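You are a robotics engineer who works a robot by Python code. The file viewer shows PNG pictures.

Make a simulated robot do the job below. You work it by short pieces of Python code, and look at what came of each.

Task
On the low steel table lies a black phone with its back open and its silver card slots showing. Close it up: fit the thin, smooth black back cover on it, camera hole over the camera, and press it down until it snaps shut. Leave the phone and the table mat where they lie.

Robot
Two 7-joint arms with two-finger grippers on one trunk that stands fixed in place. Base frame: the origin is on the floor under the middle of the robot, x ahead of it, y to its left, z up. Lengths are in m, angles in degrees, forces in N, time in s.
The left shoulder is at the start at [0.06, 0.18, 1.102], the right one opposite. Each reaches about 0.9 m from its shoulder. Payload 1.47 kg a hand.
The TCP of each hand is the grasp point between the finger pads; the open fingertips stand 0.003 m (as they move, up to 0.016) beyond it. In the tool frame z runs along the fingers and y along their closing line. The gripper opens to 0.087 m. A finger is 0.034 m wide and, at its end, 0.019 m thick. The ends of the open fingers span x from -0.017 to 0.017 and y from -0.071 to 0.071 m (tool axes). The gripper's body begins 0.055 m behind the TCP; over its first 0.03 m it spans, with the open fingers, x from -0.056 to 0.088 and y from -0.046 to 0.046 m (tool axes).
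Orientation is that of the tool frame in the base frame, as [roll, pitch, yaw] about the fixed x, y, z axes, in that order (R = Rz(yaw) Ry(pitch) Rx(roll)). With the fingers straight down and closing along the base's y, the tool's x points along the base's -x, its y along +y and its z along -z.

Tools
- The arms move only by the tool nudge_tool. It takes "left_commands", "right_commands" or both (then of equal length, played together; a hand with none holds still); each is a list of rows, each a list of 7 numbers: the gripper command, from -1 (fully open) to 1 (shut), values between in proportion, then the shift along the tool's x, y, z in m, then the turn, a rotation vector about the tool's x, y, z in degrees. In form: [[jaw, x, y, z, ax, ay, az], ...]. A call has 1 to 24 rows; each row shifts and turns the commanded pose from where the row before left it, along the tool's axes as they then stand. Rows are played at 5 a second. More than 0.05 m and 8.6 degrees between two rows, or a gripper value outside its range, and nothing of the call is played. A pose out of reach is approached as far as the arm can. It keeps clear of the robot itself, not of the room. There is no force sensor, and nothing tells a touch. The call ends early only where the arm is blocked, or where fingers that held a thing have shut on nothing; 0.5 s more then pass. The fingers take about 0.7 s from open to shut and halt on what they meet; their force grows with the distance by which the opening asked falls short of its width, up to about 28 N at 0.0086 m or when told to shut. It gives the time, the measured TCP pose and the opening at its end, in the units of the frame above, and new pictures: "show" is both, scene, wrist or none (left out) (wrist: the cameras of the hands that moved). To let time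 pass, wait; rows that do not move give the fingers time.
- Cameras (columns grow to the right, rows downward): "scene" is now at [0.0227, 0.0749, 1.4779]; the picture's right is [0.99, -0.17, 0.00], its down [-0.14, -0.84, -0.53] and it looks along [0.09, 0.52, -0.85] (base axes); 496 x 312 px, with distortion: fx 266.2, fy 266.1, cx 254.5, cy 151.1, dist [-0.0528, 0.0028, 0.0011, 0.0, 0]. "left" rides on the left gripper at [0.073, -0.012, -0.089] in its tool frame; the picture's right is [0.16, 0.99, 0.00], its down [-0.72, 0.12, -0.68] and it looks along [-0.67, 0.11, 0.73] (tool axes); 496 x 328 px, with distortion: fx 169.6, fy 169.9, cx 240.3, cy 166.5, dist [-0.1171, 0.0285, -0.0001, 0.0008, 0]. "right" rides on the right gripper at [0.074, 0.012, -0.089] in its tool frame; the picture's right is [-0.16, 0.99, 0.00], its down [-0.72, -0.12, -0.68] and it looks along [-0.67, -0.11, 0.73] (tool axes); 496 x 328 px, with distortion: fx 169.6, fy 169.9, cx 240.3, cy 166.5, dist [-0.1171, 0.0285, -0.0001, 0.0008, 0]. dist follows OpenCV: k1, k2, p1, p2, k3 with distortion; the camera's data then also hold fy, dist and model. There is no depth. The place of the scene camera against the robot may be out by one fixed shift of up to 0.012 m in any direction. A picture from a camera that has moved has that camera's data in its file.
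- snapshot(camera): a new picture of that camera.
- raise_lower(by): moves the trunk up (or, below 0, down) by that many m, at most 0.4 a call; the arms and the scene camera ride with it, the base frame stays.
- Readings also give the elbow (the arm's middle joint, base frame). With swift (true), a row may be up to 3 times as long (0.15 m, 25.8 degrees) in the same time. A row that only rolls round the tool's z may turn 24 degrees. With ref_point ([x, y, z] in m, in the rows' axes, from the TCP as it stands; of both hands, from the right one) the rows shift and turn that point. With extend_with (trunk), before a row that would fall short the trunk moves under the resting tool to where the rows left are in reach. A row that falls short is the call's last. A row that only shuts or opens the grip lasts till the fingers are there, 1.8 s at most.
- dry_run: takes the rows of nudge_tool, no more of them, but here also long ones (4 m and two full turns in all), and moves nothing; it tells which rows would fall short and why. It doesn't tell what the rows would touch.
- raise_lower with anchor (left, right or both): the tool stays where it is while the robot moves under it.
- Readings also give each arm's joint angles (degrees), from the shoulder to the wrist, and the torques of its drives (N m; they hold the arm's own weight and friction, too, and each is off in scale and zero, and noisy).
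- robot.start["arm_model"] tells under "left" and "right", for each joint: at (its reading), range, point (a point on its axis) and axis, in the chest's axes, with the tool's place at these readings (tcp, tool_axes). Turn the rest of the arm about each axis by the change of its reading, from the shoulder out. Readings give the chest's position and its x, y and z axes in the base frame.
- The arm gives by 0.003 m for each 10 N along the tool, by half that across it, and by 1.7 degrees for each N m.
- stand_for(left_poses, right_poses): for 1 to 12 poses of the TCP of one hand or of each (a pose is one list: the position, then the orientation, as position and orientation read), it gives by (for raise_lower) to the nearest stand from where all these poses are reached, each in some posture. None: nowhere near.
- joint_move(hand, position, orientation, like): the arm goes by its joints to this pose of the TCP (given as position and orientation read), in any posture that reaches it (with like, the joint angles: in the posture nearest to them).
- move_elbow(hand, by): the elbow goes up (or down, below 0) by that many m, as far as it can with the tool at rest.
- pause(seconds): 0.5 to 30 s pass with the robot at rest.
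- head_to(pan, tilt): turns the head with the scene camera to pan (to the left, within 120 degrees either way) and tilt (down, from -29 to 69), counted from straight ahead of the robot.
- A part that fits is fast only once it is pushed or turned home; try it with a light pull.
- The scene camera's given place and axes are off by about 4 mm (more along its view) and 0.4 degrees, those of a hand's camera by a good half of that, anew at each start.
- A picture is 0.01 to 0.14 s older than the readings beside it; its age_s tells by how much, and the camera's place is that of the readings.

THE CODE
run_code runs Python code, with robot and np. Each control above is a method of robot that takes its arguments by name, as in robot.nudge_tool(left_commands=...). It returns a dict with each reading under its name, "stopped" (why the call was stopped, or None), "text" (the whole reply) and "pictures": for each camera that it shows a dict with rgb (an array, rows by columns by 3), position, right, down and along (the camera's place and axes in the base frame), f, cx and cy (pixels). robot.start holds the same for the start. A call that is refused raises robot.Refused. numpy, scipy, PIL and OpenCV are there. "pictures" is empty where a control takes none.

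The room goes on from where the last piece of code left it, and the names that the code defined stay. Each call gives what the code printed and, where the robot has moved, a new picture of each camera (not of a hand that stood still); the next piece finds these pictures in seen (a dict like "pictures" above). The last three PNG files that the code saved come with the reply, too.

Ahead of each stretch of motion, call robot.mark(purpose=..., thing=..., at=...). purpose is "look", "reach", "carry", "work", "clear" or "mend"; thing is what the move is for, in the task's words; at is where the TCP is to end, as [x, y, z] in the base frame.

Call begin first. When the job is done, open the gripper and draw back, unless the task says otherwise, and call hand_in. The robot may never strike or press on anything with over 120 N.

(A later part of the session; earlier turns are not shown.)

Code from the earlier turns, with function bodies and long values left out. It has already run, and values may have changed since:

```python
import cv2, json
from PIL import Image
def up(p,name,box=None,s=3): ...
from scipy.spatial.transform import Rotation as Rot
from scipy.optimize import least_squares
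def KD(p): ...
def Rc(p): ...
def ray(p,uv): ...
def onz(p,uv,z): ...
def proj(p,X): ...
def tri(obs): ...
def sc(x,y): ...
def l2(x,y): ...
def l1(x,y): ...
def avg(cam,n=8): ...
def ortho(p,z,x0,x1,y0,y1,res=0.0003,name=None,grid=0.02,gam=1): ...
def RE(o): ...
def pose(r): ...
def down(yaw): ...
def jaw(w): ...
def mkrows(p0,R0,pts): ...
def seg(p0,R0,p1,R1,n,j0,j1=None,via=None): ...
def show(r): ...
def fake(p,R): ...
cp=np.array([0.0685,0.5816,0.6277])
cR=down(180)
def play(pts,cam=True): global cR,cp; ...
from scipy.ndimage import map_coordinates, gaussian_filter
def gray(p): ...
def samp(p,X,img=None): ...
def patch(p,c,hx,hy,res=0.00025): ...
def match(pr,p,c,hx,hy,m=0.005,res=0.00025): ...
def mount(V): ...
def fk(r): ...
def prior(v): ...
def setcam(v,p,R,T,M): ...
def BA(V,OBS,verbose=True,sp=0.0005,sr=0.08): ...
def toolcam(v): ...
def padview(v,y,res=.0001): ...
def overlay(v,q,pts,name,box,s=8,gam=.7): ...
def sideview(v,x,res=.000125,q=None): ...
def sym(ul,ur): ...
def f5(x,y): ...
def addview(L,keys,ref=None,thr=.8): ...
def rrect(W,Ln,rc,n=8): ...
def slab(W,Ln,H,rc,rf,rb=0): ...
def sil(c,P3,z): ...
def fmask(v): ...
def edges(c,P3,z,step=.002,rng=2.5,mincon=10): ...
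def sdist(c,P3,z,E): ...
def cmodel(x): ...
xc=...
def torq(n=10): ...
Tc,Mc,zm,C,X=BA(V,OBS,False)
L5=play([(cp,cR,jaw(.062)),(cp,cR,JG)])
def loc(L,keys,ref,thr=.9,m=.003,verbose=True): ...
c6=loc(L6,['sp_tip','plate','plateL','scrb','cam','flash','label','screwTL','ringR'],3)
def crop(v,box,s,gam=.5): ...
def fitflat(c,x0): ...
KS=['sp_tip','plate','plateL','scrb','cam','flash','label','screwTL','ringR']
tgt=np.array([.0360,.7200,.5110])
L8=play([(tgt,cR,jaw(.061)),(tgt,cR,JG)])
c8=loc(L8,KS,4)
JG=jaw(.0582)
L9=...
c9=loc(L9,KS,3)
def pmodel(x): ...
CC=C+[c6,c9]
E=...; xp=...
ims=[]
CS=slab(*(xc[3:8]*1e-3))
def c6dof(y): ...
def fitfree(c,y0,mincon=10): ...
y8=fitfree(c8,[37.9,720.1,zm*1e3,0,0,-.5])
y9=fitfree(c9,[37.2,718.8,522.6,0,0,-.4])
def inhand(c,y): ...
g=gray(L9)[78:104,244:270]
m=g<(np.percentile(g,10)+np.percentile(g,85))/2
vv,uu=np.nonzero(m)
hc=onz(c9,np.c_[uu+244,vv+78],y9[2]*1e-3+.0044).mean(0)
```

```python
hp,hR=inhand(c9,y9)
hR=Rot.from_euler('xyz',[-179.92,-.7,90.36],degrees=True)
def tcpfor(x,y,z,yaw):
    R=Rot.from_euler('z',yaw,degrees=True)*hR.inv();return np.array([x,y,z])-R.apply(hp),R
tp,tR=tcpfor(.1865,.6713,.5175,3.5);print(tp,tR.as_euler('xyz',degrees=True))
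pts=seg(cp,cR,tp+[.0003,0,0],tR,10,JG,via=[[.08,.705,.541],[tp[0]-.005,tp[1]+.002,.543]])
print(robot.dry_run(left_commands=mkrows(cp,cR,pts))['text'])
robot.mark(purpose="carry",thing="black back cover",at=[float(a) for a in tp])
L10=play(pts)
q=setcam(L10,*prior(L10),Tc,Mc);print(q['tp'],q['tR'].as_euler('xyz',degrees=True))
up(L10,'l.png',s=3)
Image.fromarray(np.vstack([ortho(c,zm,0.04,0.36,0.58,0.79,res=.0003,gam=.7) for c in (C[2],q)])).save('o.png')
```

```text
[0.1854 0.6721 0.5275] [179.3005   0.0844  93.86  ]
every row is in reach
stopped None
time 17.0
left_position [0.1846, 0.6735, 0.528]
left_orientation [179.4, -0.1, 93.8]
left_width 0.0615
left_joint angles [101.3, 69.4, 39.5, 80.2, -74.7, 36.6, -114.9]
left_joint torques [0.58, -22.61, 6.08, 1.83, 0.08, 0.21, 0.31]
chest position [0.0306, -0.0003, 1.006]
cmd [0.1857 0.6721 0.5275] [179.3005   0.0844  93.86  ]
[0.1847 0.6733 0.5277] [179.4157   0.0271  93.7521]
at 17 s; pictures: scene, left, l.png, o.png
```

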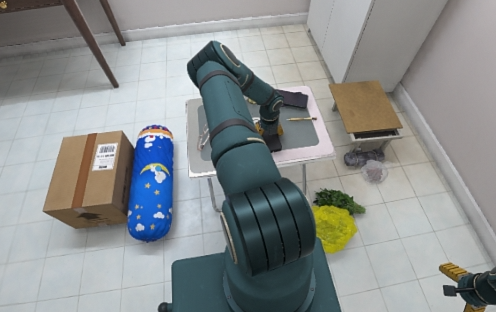

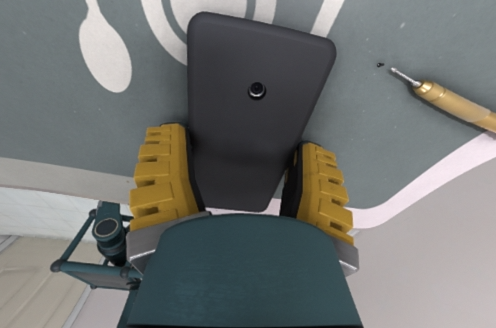

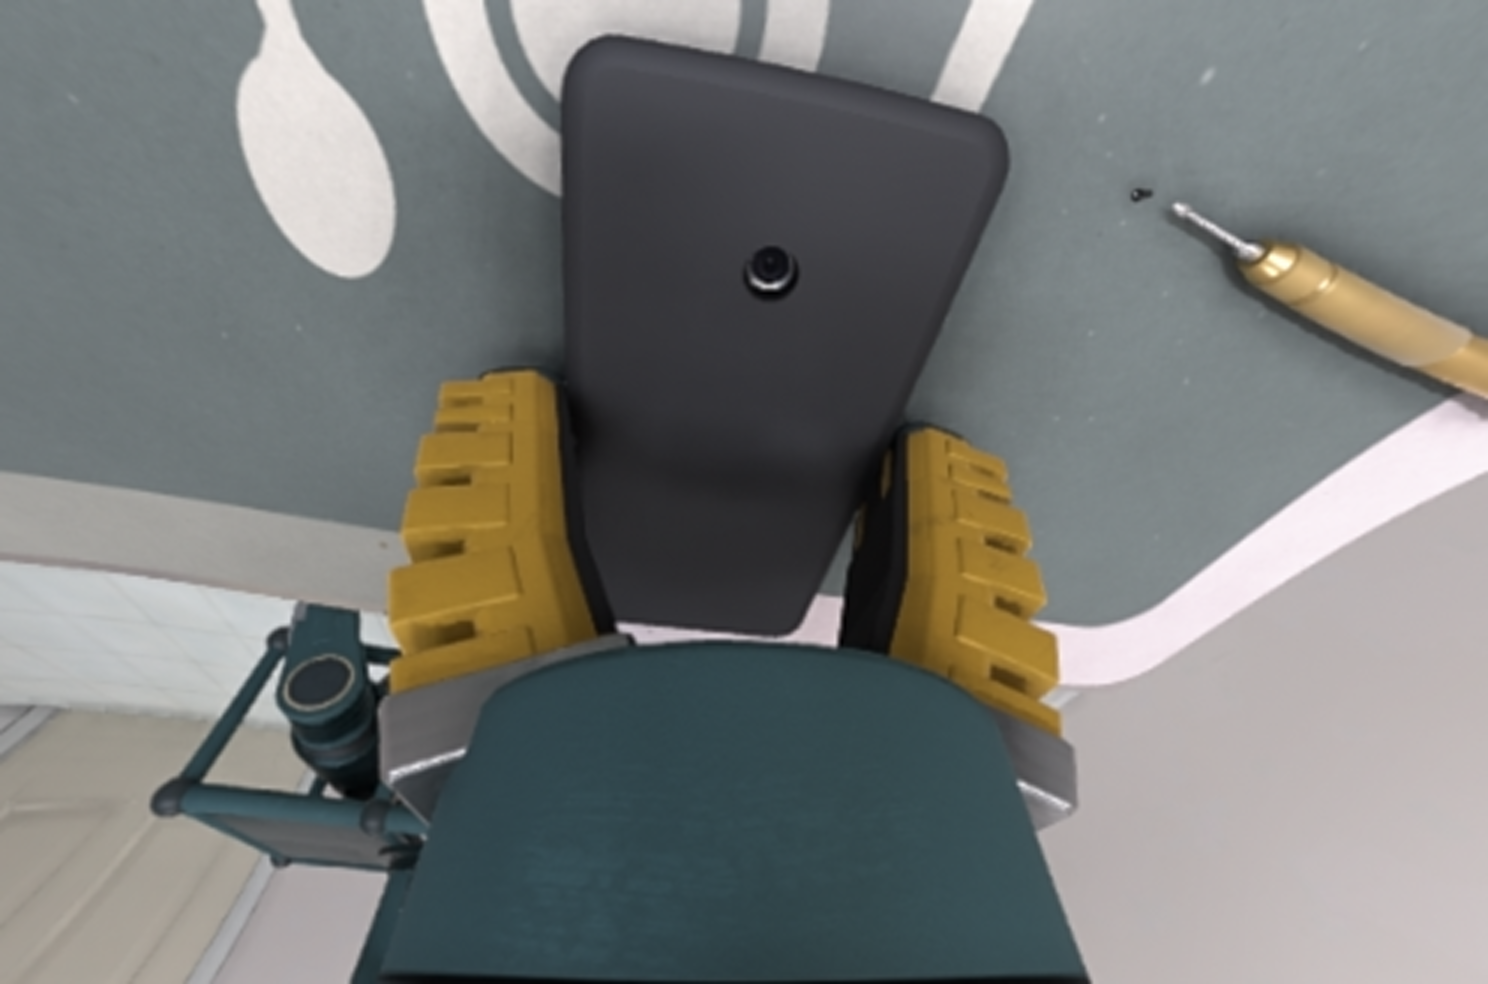

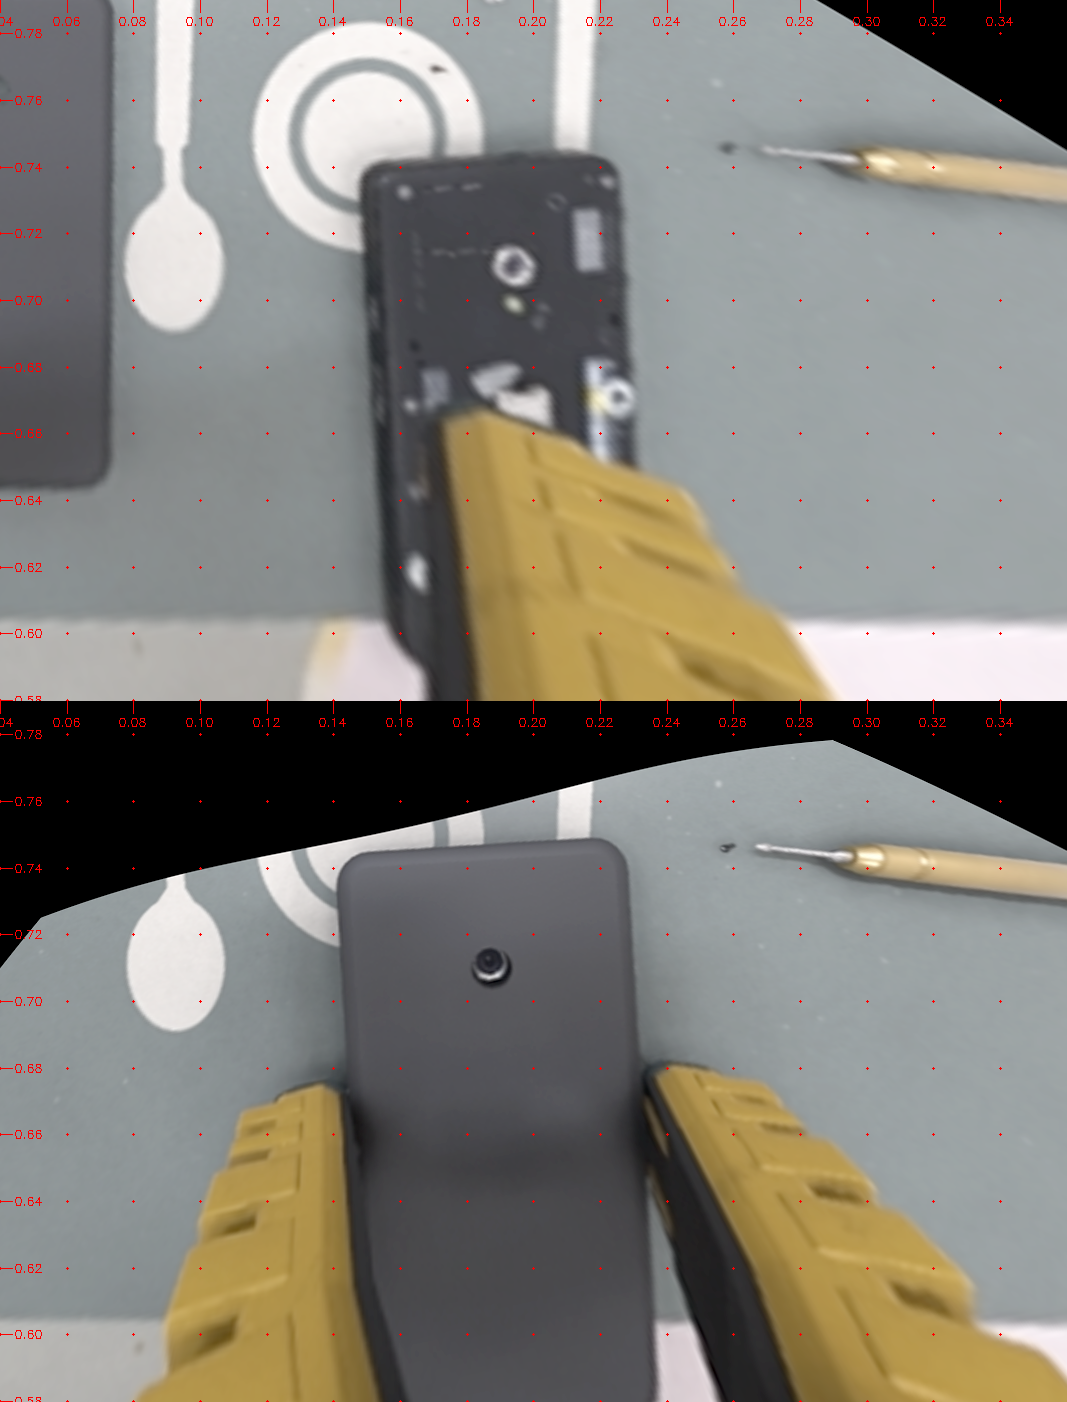

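```python
def edgeoff(c,Pm,N,rng=.0025):
    k=np.arange(-rng-.0008,rng+.00081,.0001);T=np.c_[-N[:,1],N[:,0],0*N[:,0]]
    S=Pm[:,None,None,:]+N[:,None,None,:]*k[None,:,None,None]+T[:,None,None,:]*np.array([-.0007,0,.0007])[None,None,:,None]
    I=samp(c,S.reshape(-1,3),gaussian_filter(gray(c),.5)).reshape(S.shape[:3]).mean(2);D=I[:,16:]-I[:,:-16];kk=k[8:-8];j=D.argmax(1)
    u=proj(c,Pm);ins=(u[:,0]>4)&(u[:,0]<491)&(u[:,1]>4)&(u[:,1]<323);ui=np.clip(np.round(u).astype(int),0,[495,327])
    dark=cv2.dilate(cv2.morphologyEx((gray(c)<85).astype(np.uint8),cv2.MORPH_OPEN,np.ones((2,2))),np.ones((9,9)))
    ok=ins&(j>0)&(j<len(kk)-1)&(D.max(1)>12)&(fmask(c)[ui[:,1],ui[:,0]]==0)&(dark[ui[:,1],ui[:,0]]==0)
    return kk[j],ok
res_=.0005;im=ortho(C[2],zm,.074,.40,.595,.81,res=res_,grid=None).mean(2);g=gaussian_filter(im,1.5);gy,gx=np.gradient(g)
ed=cv2.Canny(g.astype(np.uint8),15,35);vv,uu=np.nonzero(ed);Pm=np.c_[.074+uu*res_,.81-vv*res_,np.full(len(uu),zm)];N=np.c_[gx[vv,uu],-gy[vv,uu],0*uu];N/=np.linalg.norm(N,axis=1)[:,None]
x_,y_=Pm[:,0],Pm[:,1]
keep=((x_>.077)&(x_<.145)&(y_>.685)&(y_<.803)&~((x_>.11)&(y_>.79)))|((x_<.225)&(x_>=.145)&(y_>.748)&(y_<.786))|((abs(y_-.604)<.002)&(abs(N[:,1])>.97)&((x_<.125)|(x_>.29)))|((x_>.36)&(x_<.39)&(y_>.6)&(y_<.71))
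Pm,N=Pm[keep][::3],N[keep][::3]
ds=[edgeoff(c,Pm,N) for c in C];w=np.array([o*a for (d,o),a in zip(ds,[.5,.5,1,1,.5])]);d=(np.array([d for d,o in ds])*w).sum(0)/np.maximum(w.sum(0),1e-6)
Pm=(Pm+N*d[:,None])[ds[2][1]];N=N[ds[2][1]];print(len(Pm))
def loc2(L):
    p,R=prior(L);gray(L);fmask(L);f=lambda x:setcam(L,p+x[:3]*1e-3,Rot.from_rotvec(x[3:6],degrees=True)*R,Tc,Mc);q=f(np.zeros(6))
    for it in range(2):
        d,ok=edgeoff(q,Pm,N);uv=proj(q,(Pm+N*d[:,None])[ok]);sg=np.where((Pm[ok,1]<.62)|(Pm[ok,0]>.3),1.2,.4)
        s=least_squares(lambda x:np.r_[x[:3]/.6,x[3:6]/.08,x[6]/.3,(((onz(f(x),uv,zm)-Pm[ok])*N[ok]).sum(1)*1e3-x[6])/sg],np.zeros(7),jac='3-point',loss='soft_l1');q=f(s.x)
    print('loc2',ok.sum(),np.median(abs(s.fun[7:]*sg)).round(3),s.x.round(2),q['tp'],q['tR'].as_euler('xyz',degrees=True));return q
c10=loc2(L10)
def guess(c): 
    return np.r_[(c['tp']+c['tR'].apply(hp))*1e3,(c['tR']*hR).as_euler('xyz',degrees=True)]
y10=fitfree(c10,guess(c10));a,b=inhand(c10,y10);print(a,b.as_euler('xyz',degrees=True))
Image.fromarray(np.hstack([ortho(c,.5128,0.172,0.198,0.702,0.728,res=.00005,gam=.5,grid=.005) for c in (C[2],C[3],c10)])).save('o.png')
```

```text
643
loc2 218 0.058 [-0.52 -0.07  0.06  0.    0.    0.02  0.06] [0.1842 0.6732 0.5278] [179.4179   0.0242  93.7722]
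cover [185.2664 672.4256 517.4776   0.1552  -0.027    3.4817] 258 0.057
[-0.0009  0.0009  0.0103] [-179.8235   -0.5552   90.2906]
at 17 s; pictures: o.png
```

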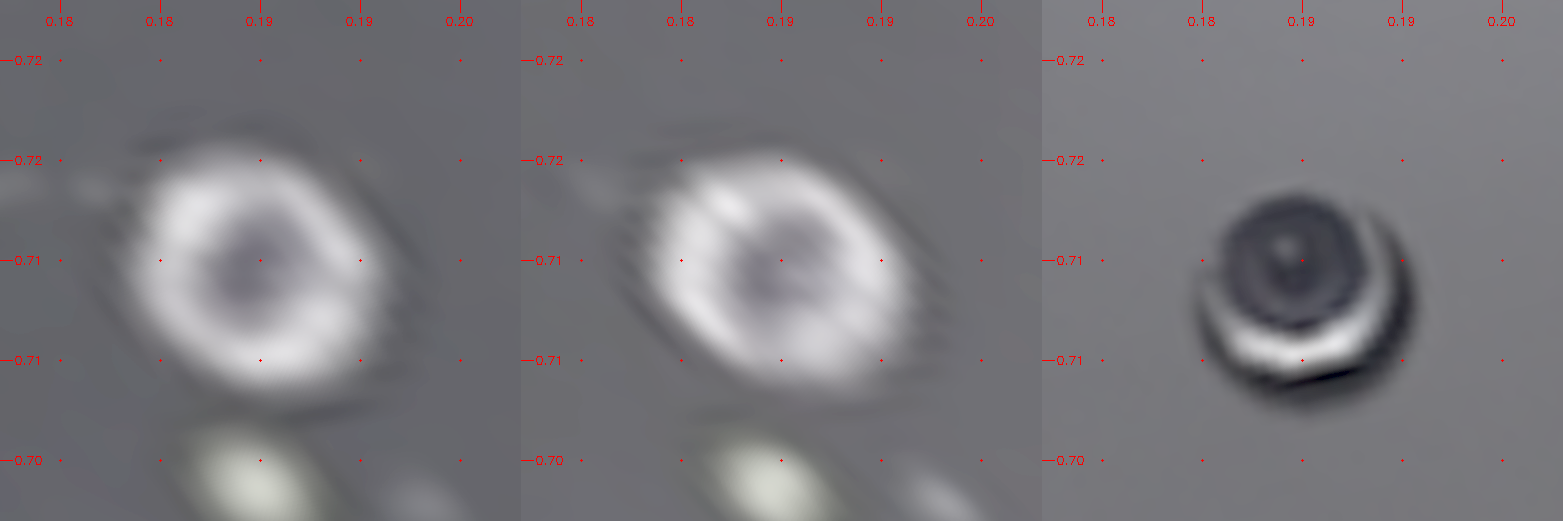

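```python
tgt=cp+[.0012,-.0010,-.0047]
robot.mark(purpose="carry",thing="black back cover",at=[float(a) for a in tgt])
L11=play(seg(cp,cR,tgt,cR,2,JG,via=[tgt+[0,0,.003]]))
c11=loc2(L11);y11=fitfree(c11,guess(c11));a,b=inhand(c11,y11);print(a,b.as_euler('xyz',degrees=True))
```

```text
stopped None
time 17.7
left_position [0.186, 0.6714, 0.5229]
left_orientation [179.4, -0.1, 93.8]
left_width 0.0615
left_joint angles [100.9, 69.8, 39.1, 79.8, -74.9, 36.3, -114.6]
left_joint torques [0.25, -22.35, 5.69, 0.76, 0.08, 0.21, 0.26]
chest position [0.0307, -0.0003, 1.006]
cmd [0.1869 0.6711 0.5228] [179.3005   0.0844  93.86  ]
loc2 224 0.059 [-0.25  0.07  0.71 -0.01 -0.02  0.07  0.05] [0.1857 0.6717 0.5238] [179.4053   0.0224  93.7955]
cover [186.812  670.9144 513.4894   0.1605   0.0391   3.509 ] 259 0.064
[-0.0009  0.0009  0.0103] [-179.8201   -0.6339   90.2865]
at 18 s; pictures: scene, left
```

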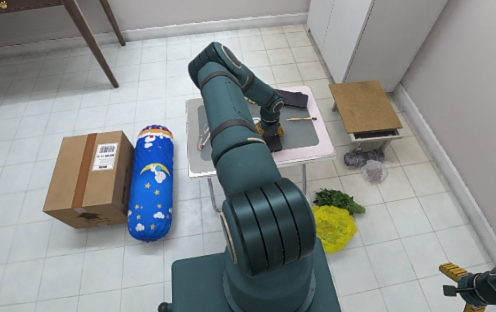

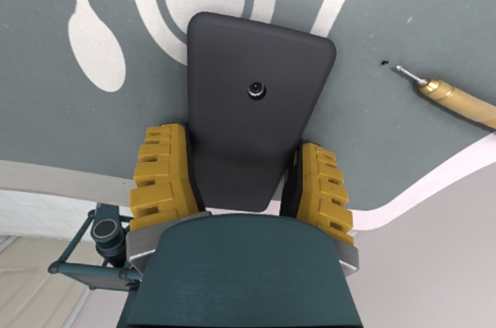

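```python
tgt=cp+[-.0003,.0004,-.006]
robot.mark(purpose="carry",thing="black back cover",at=[float(a) for a in tgt])
L12=play([(tgt+[0,0,.005],cR,JG),(tgt+[0,0,.0025],cR,JG),(tgt,cR,JG)])
c12=loc2(L12);y12=fitfree(c12,guess(c12));a,b=inhand(c12,y12);print(a,b.as_euler('xyz',degrees=True))
up(L12,'l.png',s=3)
Image.fromarray(np.hstack([ortho(c,.5128,0.172,0.198,0.702,0.728,res=.00005,gam=.5,grid=.005) for c in (c10,c11,c12)])).save('o.png')
```

```text
stopped None
time 18.6
left_position [0.1859, 0.6723, 0.5206]
left_orientation [179.7, 0.0, 93.8]
left_width 0.0628
left_joint angles [100.5, 70.3, 38.8, 79.1, -75.0, 36.4, -114.6]
left_joint torques [0.28, -19.0, 4.67, 1.8, 0.12, -0.27, 0.24]
chest position [0.0297, 0.0001, 1.007]
cmd [0.1866 0.6715 0.5168] [179.3005   0.0844  93.86  ]
loc2 223 0.07 [-0.15 -0.82 -0.22 -0.04 -0.    0.03  0.06] [0.1857 0.6717 0.5203] [179.7188   0.0204  93.7808]
cover [186.8279 670.9128 510.2109   0.2025   0.4817   3.5241] 254 0.059
[-0.0008  0.0011  0.0101] [-179.7784   -0.763    90.2566]
at 19 s; pictures: scene, left, l.png, o.png
```

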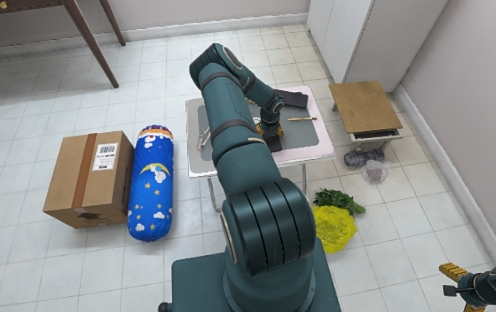

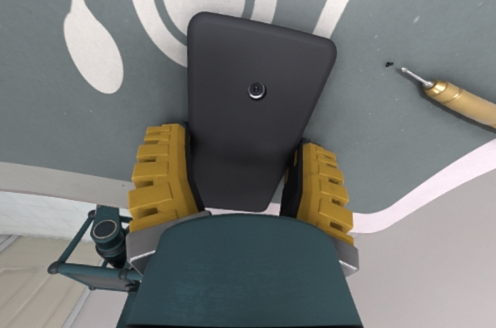

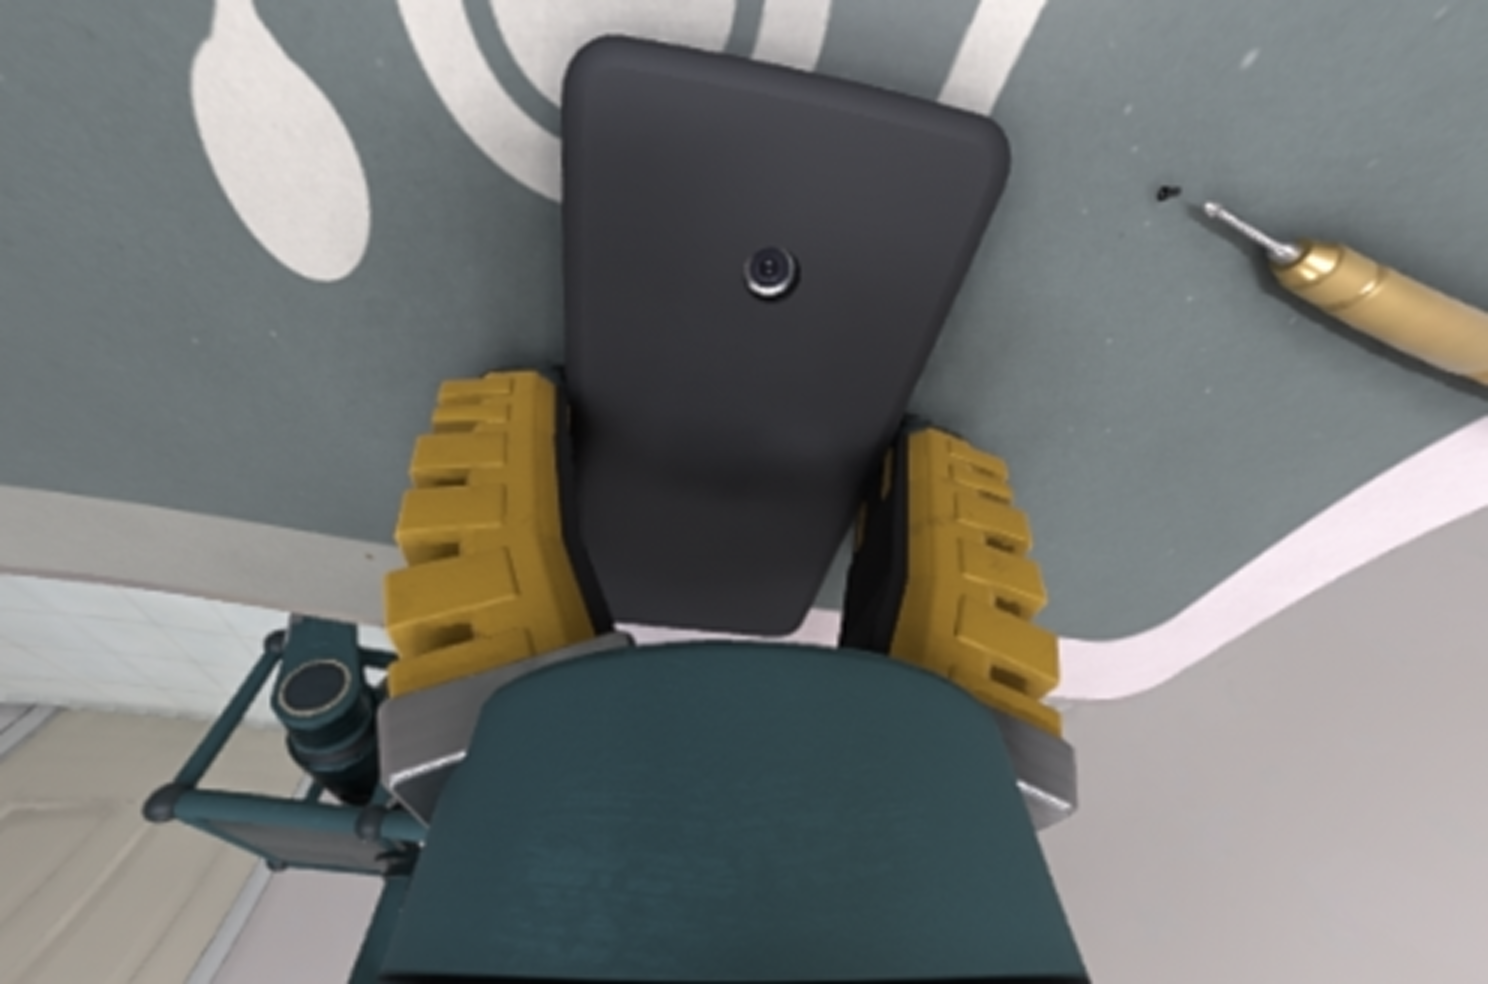

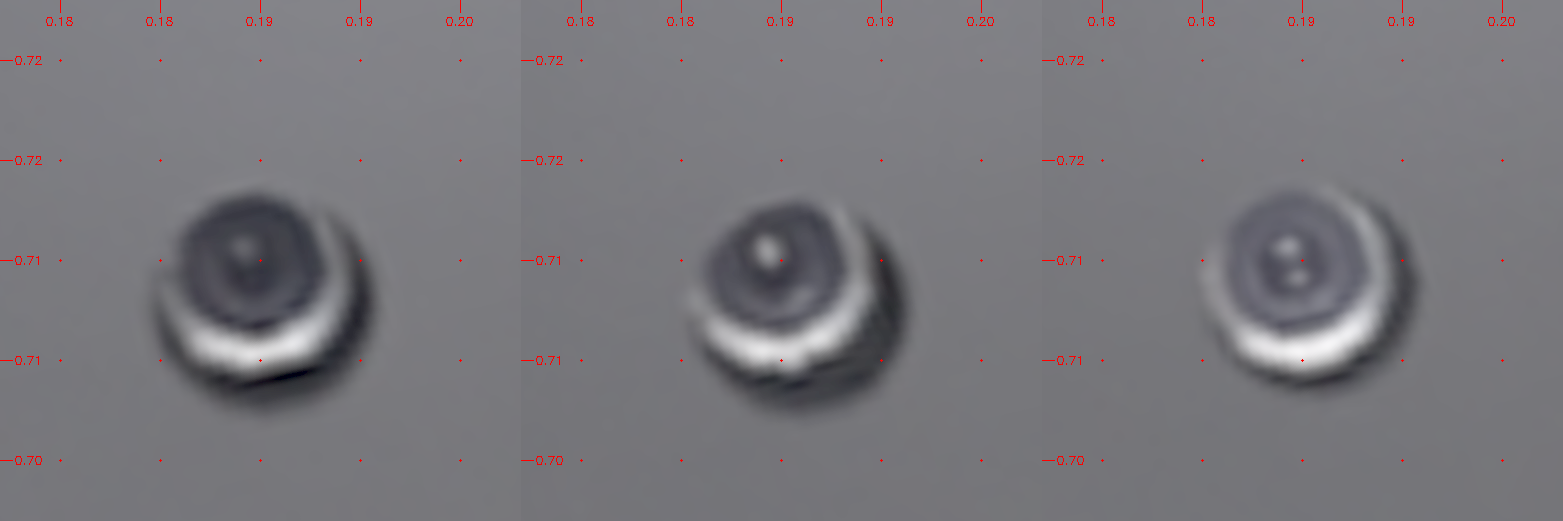

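```python
tgt=cp+[0,0,-.0065];JP=jaw(.053)
robot.mark(purpose="work",thing="black back cover",at=[float(a) for a in tgt])
L13=play([(cp+[0,0,-.0005],cR,JP),(cp+[0,0,-.002],cR,JP),(cp+[0,0,-.0045],cR,JP),(tgt,cR,JP)])
c13=loc2(L13);y13=fitfree(c13,y12);a,b=inhand(c13,y13);print(a,b.as_euler('xyz',degrees=True))
up(L13,'l.png',s=3)
Image.fromarray(np.hstack([ortho(c,.5128,0.172,0.198,0.702,0.728,res=.00005,gam=.5,grid=.005) for c in (c12,c13)])).save('o.png')
```

```text
stopped None
time 20.4
left_position [0.1861, 0.6731, 0.5202]
left_orientation [179.7, -0.2, 93.7]
left_width 0.0603
left_joint angles [100.3, 70.5, 38.6, 78.8, -74.8, 36.3, -114.8]
left_joint torques [1.01, -11.57, 2.32, 2.31, 0.08, -0.4, 0.17]
chest position [0.031, -0.0011, 1.0067]
cmd [0.1866 0.6715 0.5103] [179.3005   0.0844  93.86  ]
loc2 226 0.06 [-0.97 -0.29  0.21 -0.07 -0.16  0.03  0.05] [0.1855 0.6722 0.5198] [179.562   -0.0371  93.7213]
cover [186.9965 671.4264 509.5637   0.1746   0.8844   3.454 ] 253 0.061
[-0.0009  0.0014  0.0102] [-179.8645   -1.3222   90.2679]
at 20 s; pictures: scene, l.png, o.png
```

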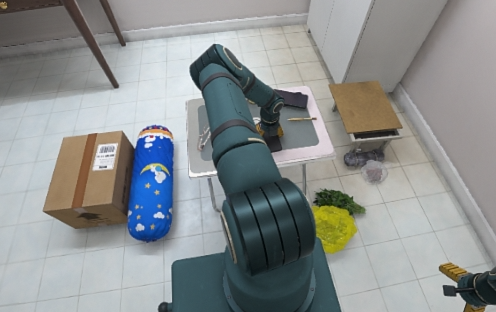

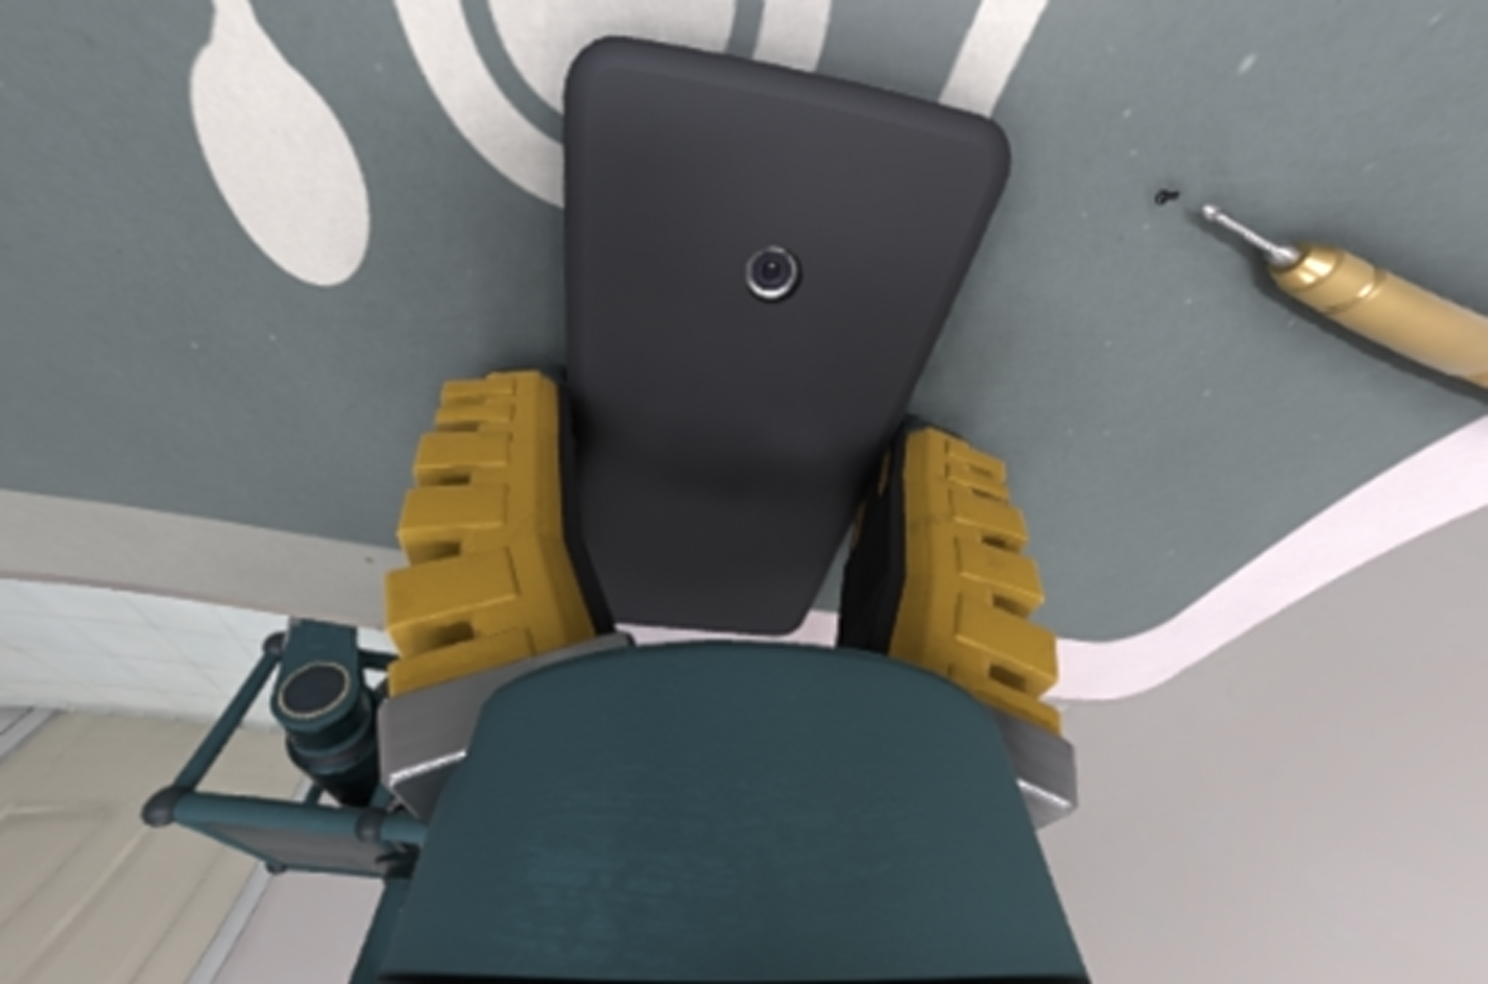

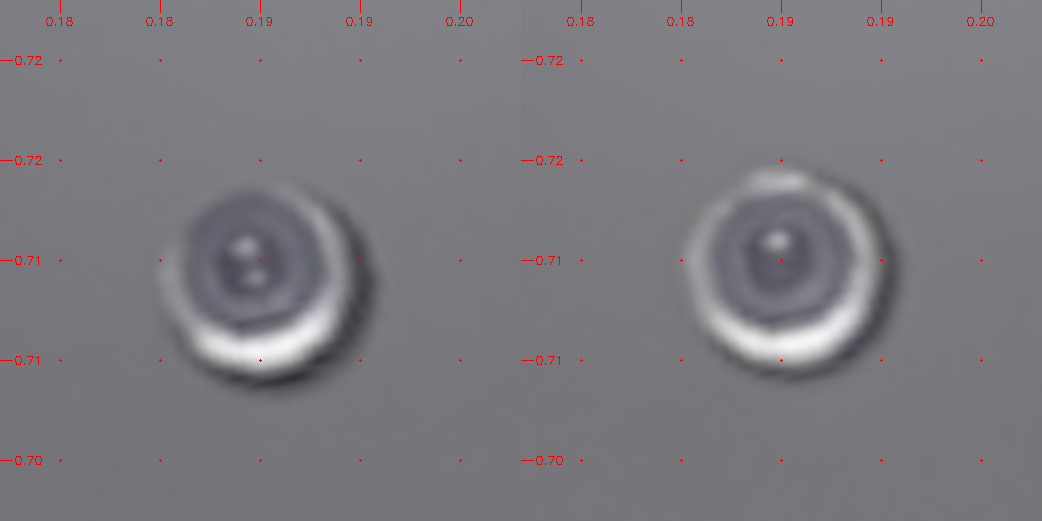

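```python
JT=jaw(.057)
robot.mark(purpose="work",thing="black back cover",at=[.1866,.6716,.5238])
L14=play([(np.array([.1866,.6716,z]),cR,j) for z,j in[(.514,JP),(.5175,JT),(.5198,JT),(.522,JT),(.5238,JT)]])
c14=loc2(L14);y14=fitfree(c14,guess(c14));a,b=inhand(c14,y14);print(a,b.as_euler('xyz',degrees=True))
up(L14,'l.png',s=3)
Image.fromarray(np.hstack([crop(v,(242,76,272,106),14) for v in (L11,L12,L13,L14)])).save('o.png')
```

```text
stopped None
time 21.8
left_position [0.1857, 0.6726, 0.5233]
left_orientation [179.2, 0.0, 93.8]
left_width 0.0578
left_joint angles [100.8, 69.5, 38.7, 80.1, -74.5, 35.7, -114.7]
left_joint torques [0.66, -22.11, 6.26, 1.11, 0.06, 0.04, 0.26]
chest position [0.0296, -0.0011, 1.0073]
cmd [0.1866 0.6716 0.5238] [179.3005   0.0844  93.86  ]
loc2 227 0.061 [-0.97 -0.57 -0.62  0.01  0.04  0.01  0.06] [0.1851 0.6712 0.5238] [179.2186   0.0143  93.7378]
cover [189.0608 670.6694 509.2463   0.0436   1.8604   3.3492] 286 0.065
[-0.0008  0.0037  0.0146] [-179.9474   -2.6419   90.3883]
at 22 s; pictures: scene, left, l.png, o.png
```

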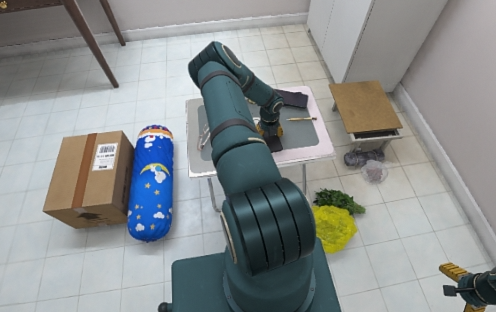

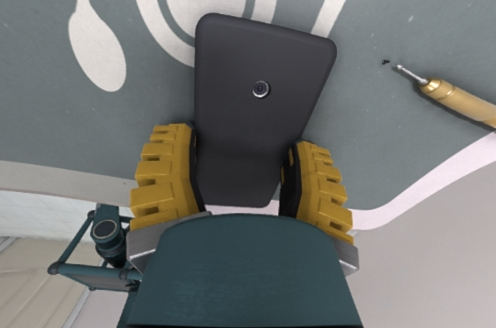

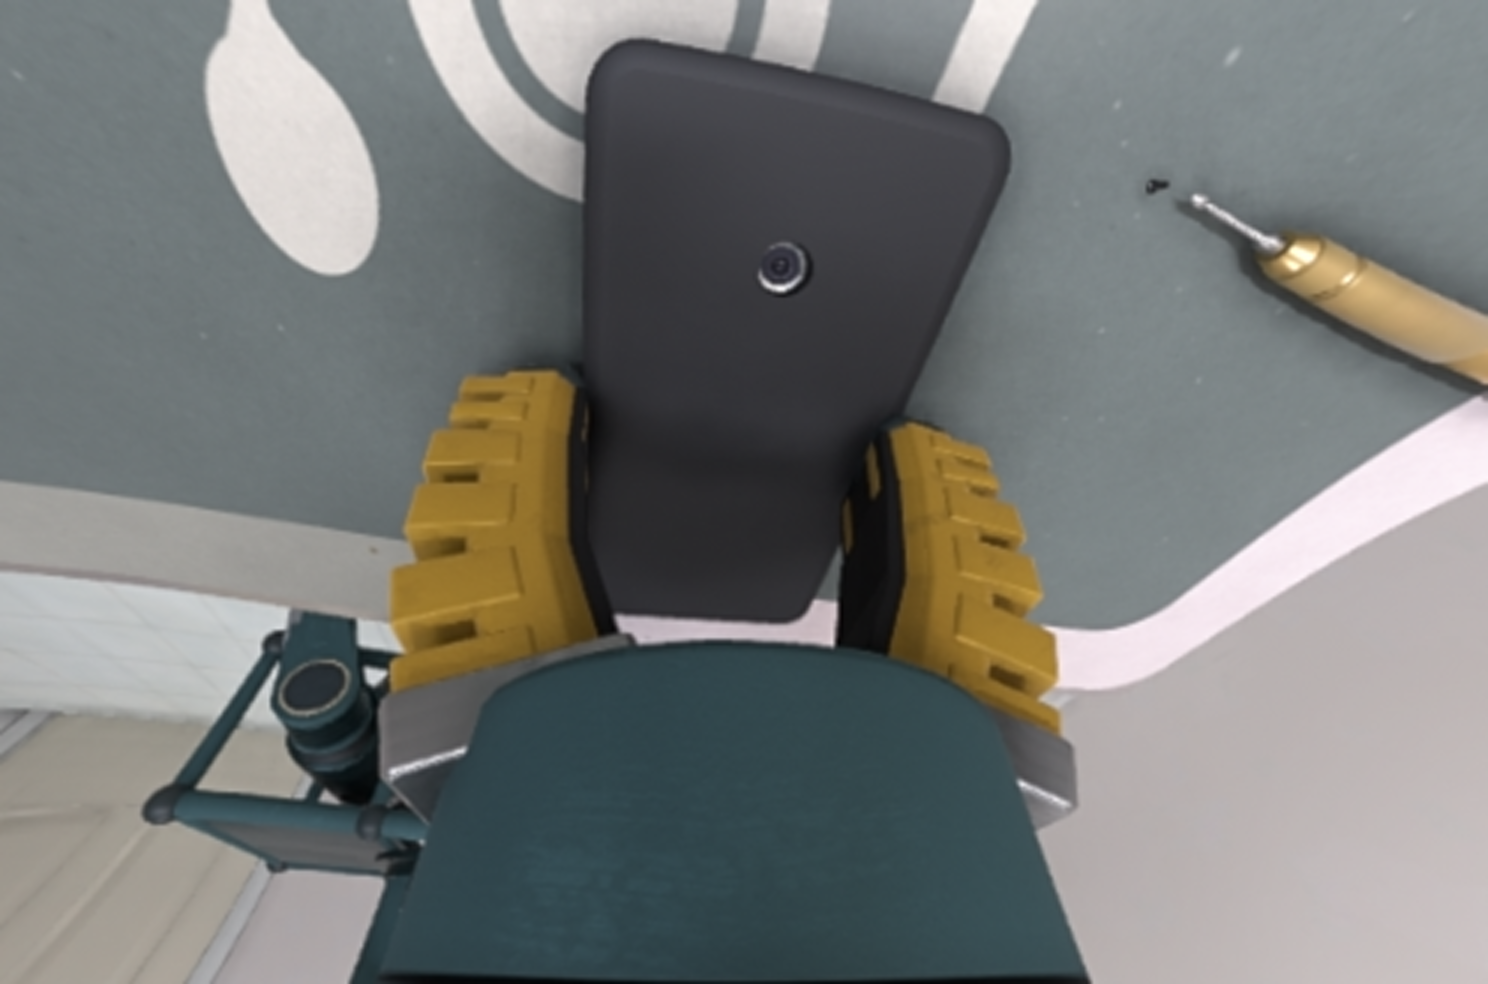

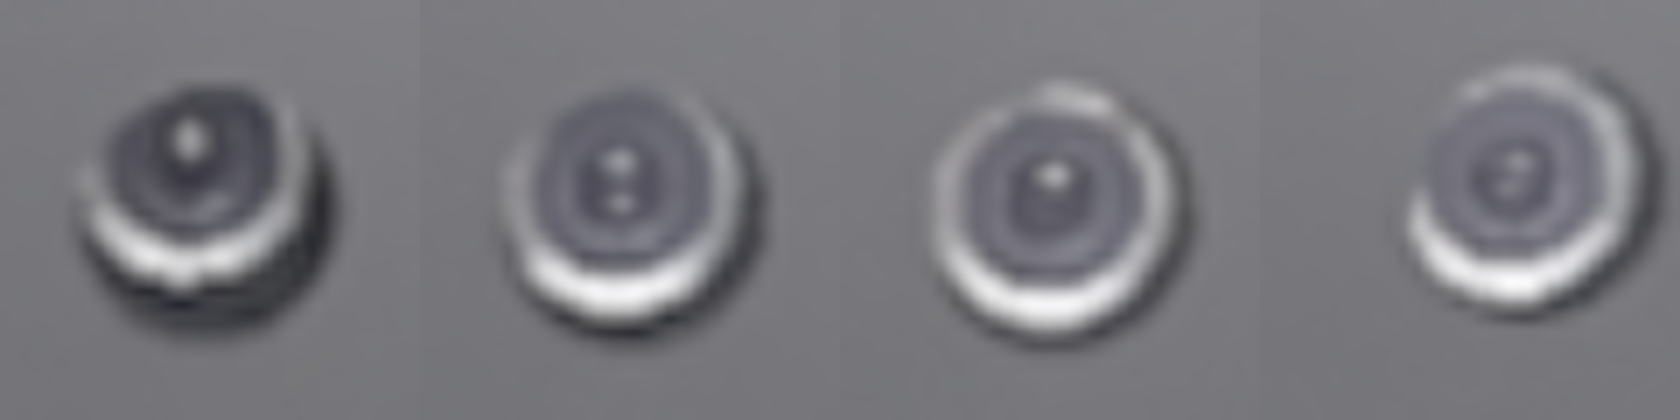

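```python
Image.fromarray(np.hstack([ortho(c,.5128,0.172,0.198,0.702,0.728,res=.00005,gam=.5,grid=.005) for c in (c12,c13,c14)])).save('o.png')
Image.fromarray(np.hstack([ortho(c,.5135,0.135,0.245,0.585,0.76,res=.0002,gam=.5,grid=.01) for c in (c12,c13,c14)])).save('o2.png')
Image.fromarray(np.vstack([sideview(L13,.013),sideview(L14,.013)])).save('o3.png')
```

```text
at 22 s; pictures: o.png, o2.png, o3.png
```

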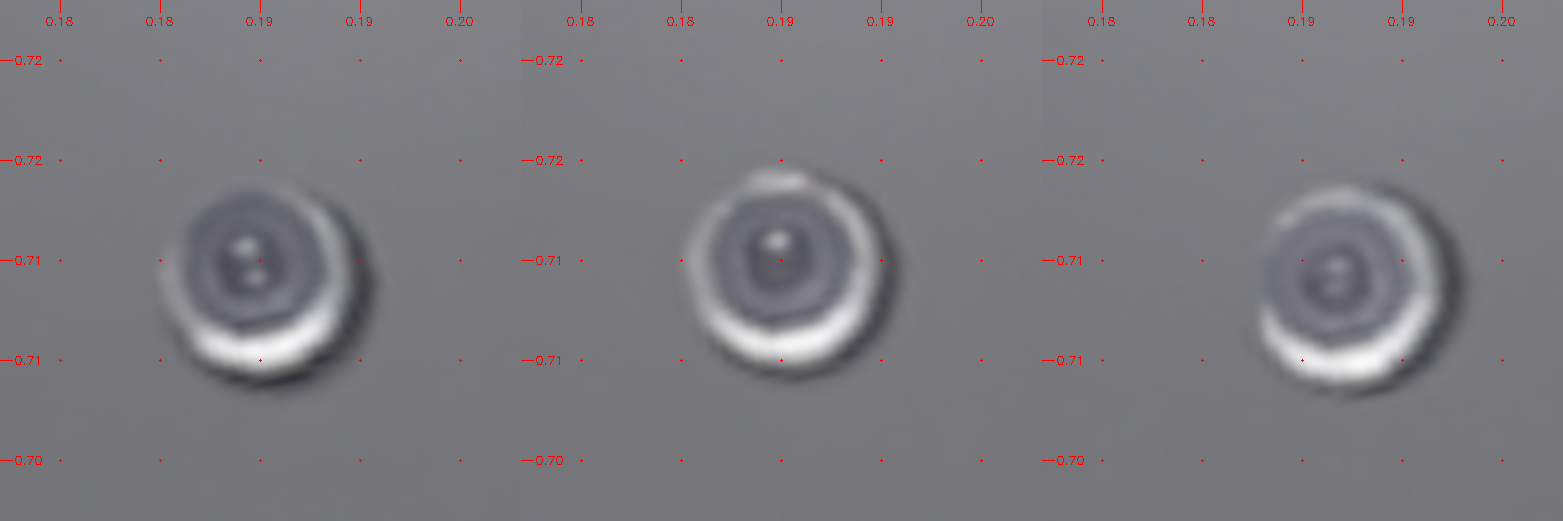

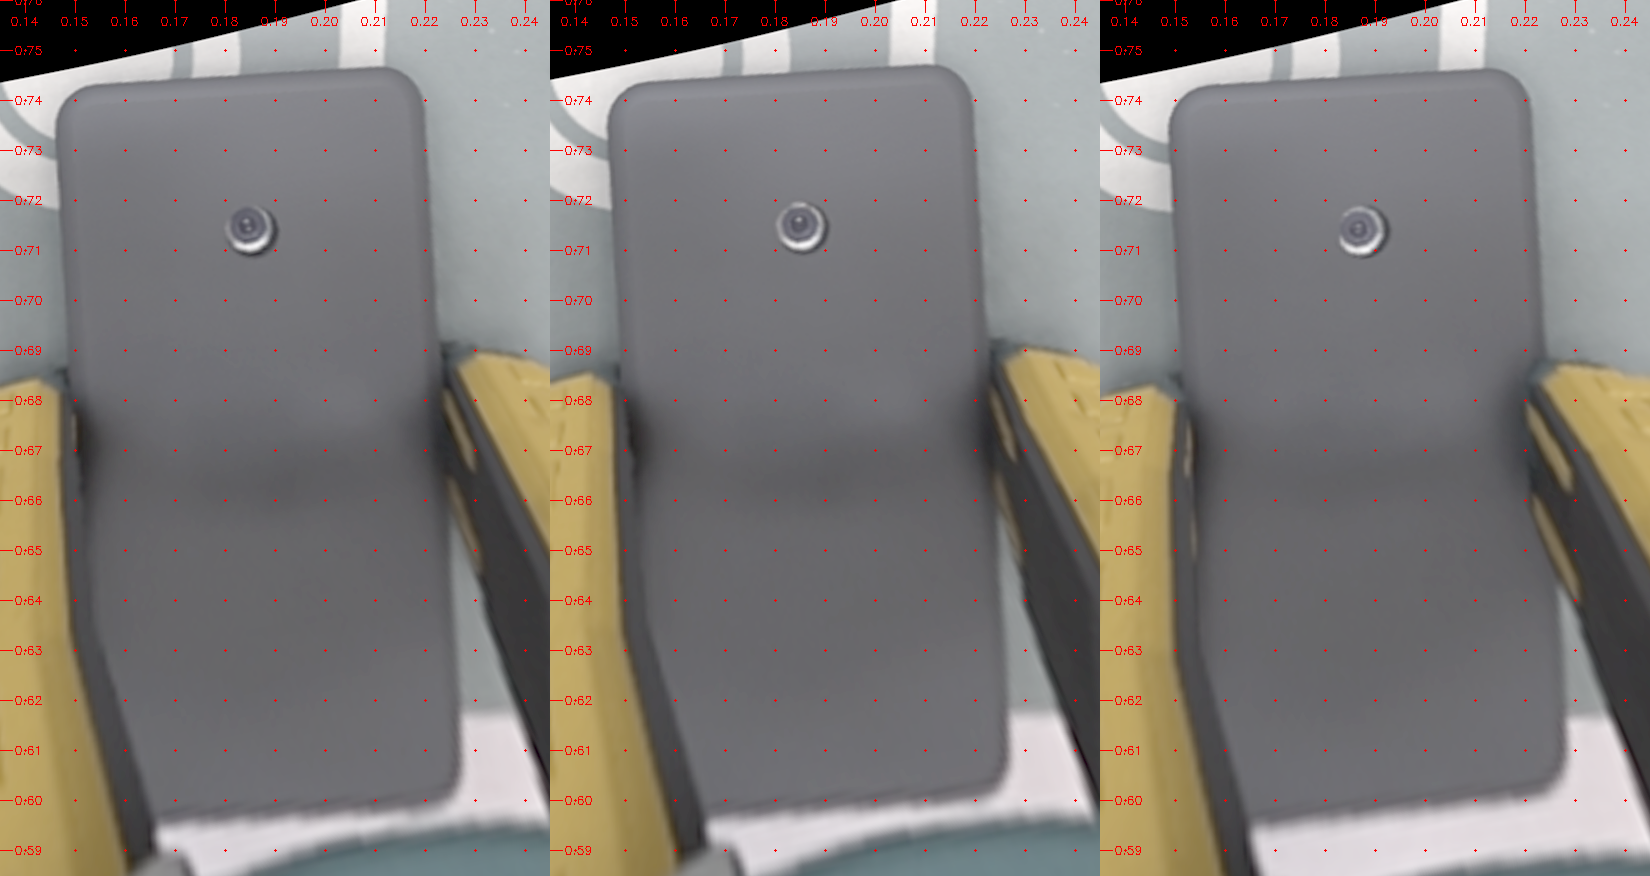

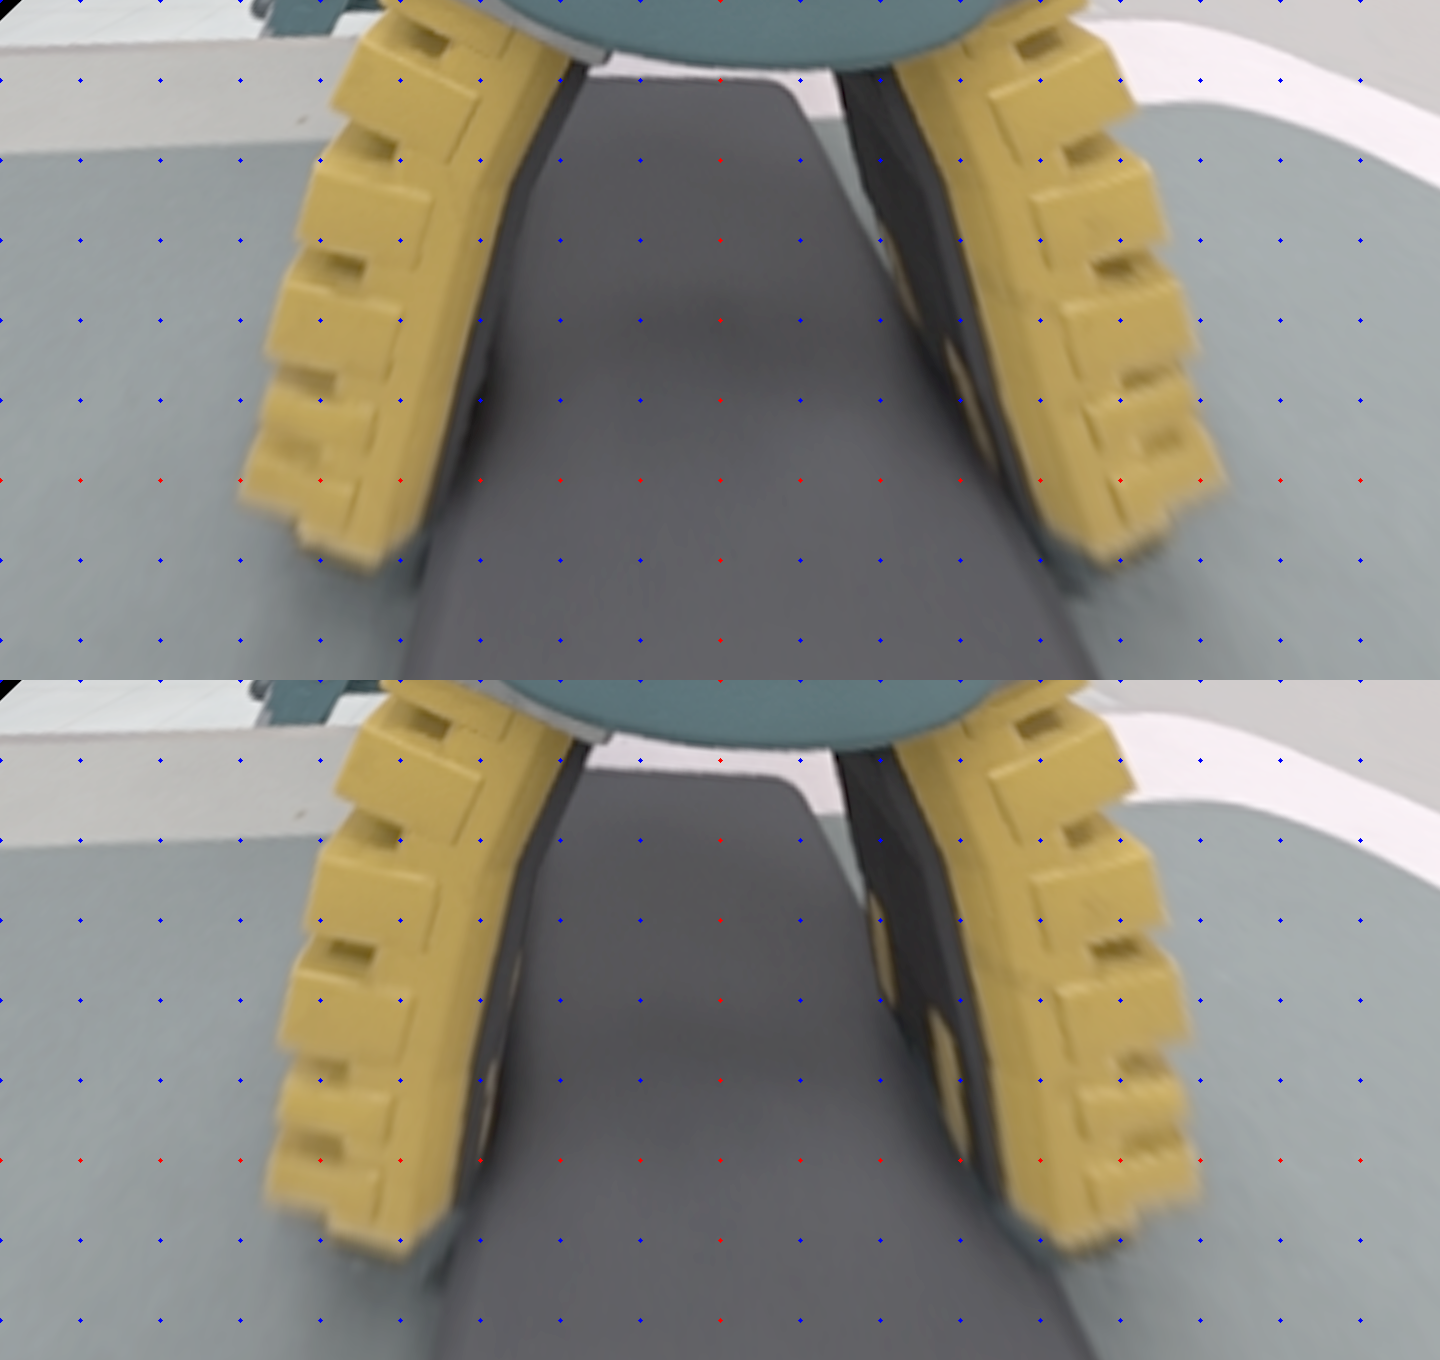

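```python
JW=jaw(.046);tgt=np.array([.1895,.6708,.533]);RR=down(93.5)
robot.mark(purpose="work",thing="black back cover",at=[float(a) for a in tgt])
L15=play([(np.array([.1870,.6715,.5275]),cR,JT),(np.array([.1885,.671,.532]),RR,jaw(.052)),(tgt,RR,JW)])
c15=loc2(L15);y15=fitfree(c15,y14)
up(L15,'l.png',s=3)
Image.fromarray(np.hstack([ortho(c,.5128,0.172,0.198,0.702,0.728,res=.00005,gam=.5,grid=.005) for c in (c13,c14,c15)])).save('o.png')
Image.fromarray(sideview(L15,.013)).save('o3.png')
```

```text
stopped None
time 23.0
left_position [0.1882, 0.671, 0.5348]
left_orientation [-180.0, 0.1, 93.6]
left_width 0.0471
left_joint angles [100.3, 68.1, 38.6, 81.1, -74.0, 36.7, -114.0]
left_joint torques [0.95, -22.28, 6.17, 1.16, 0.23, 0.22, 0.21]
chest position [0.0296, -0.001, 1.0073]
cmd [0.1895 0.6708 0.533 ] [180.    0.   93.5]
loc2 227 0.057 [-0.31 -0.11 -1.16 -0.02  0.02  0.01  0.06] [0.1886 0.6706 0.5336] [-179.969     0.1565   93.6364]
cover [188.4717 670.5819 508.8395   0.0783   0.0781   3.2105] 293 0.063
at 23 s; pictures: scene, left, l.png, o.png, o3.png
```

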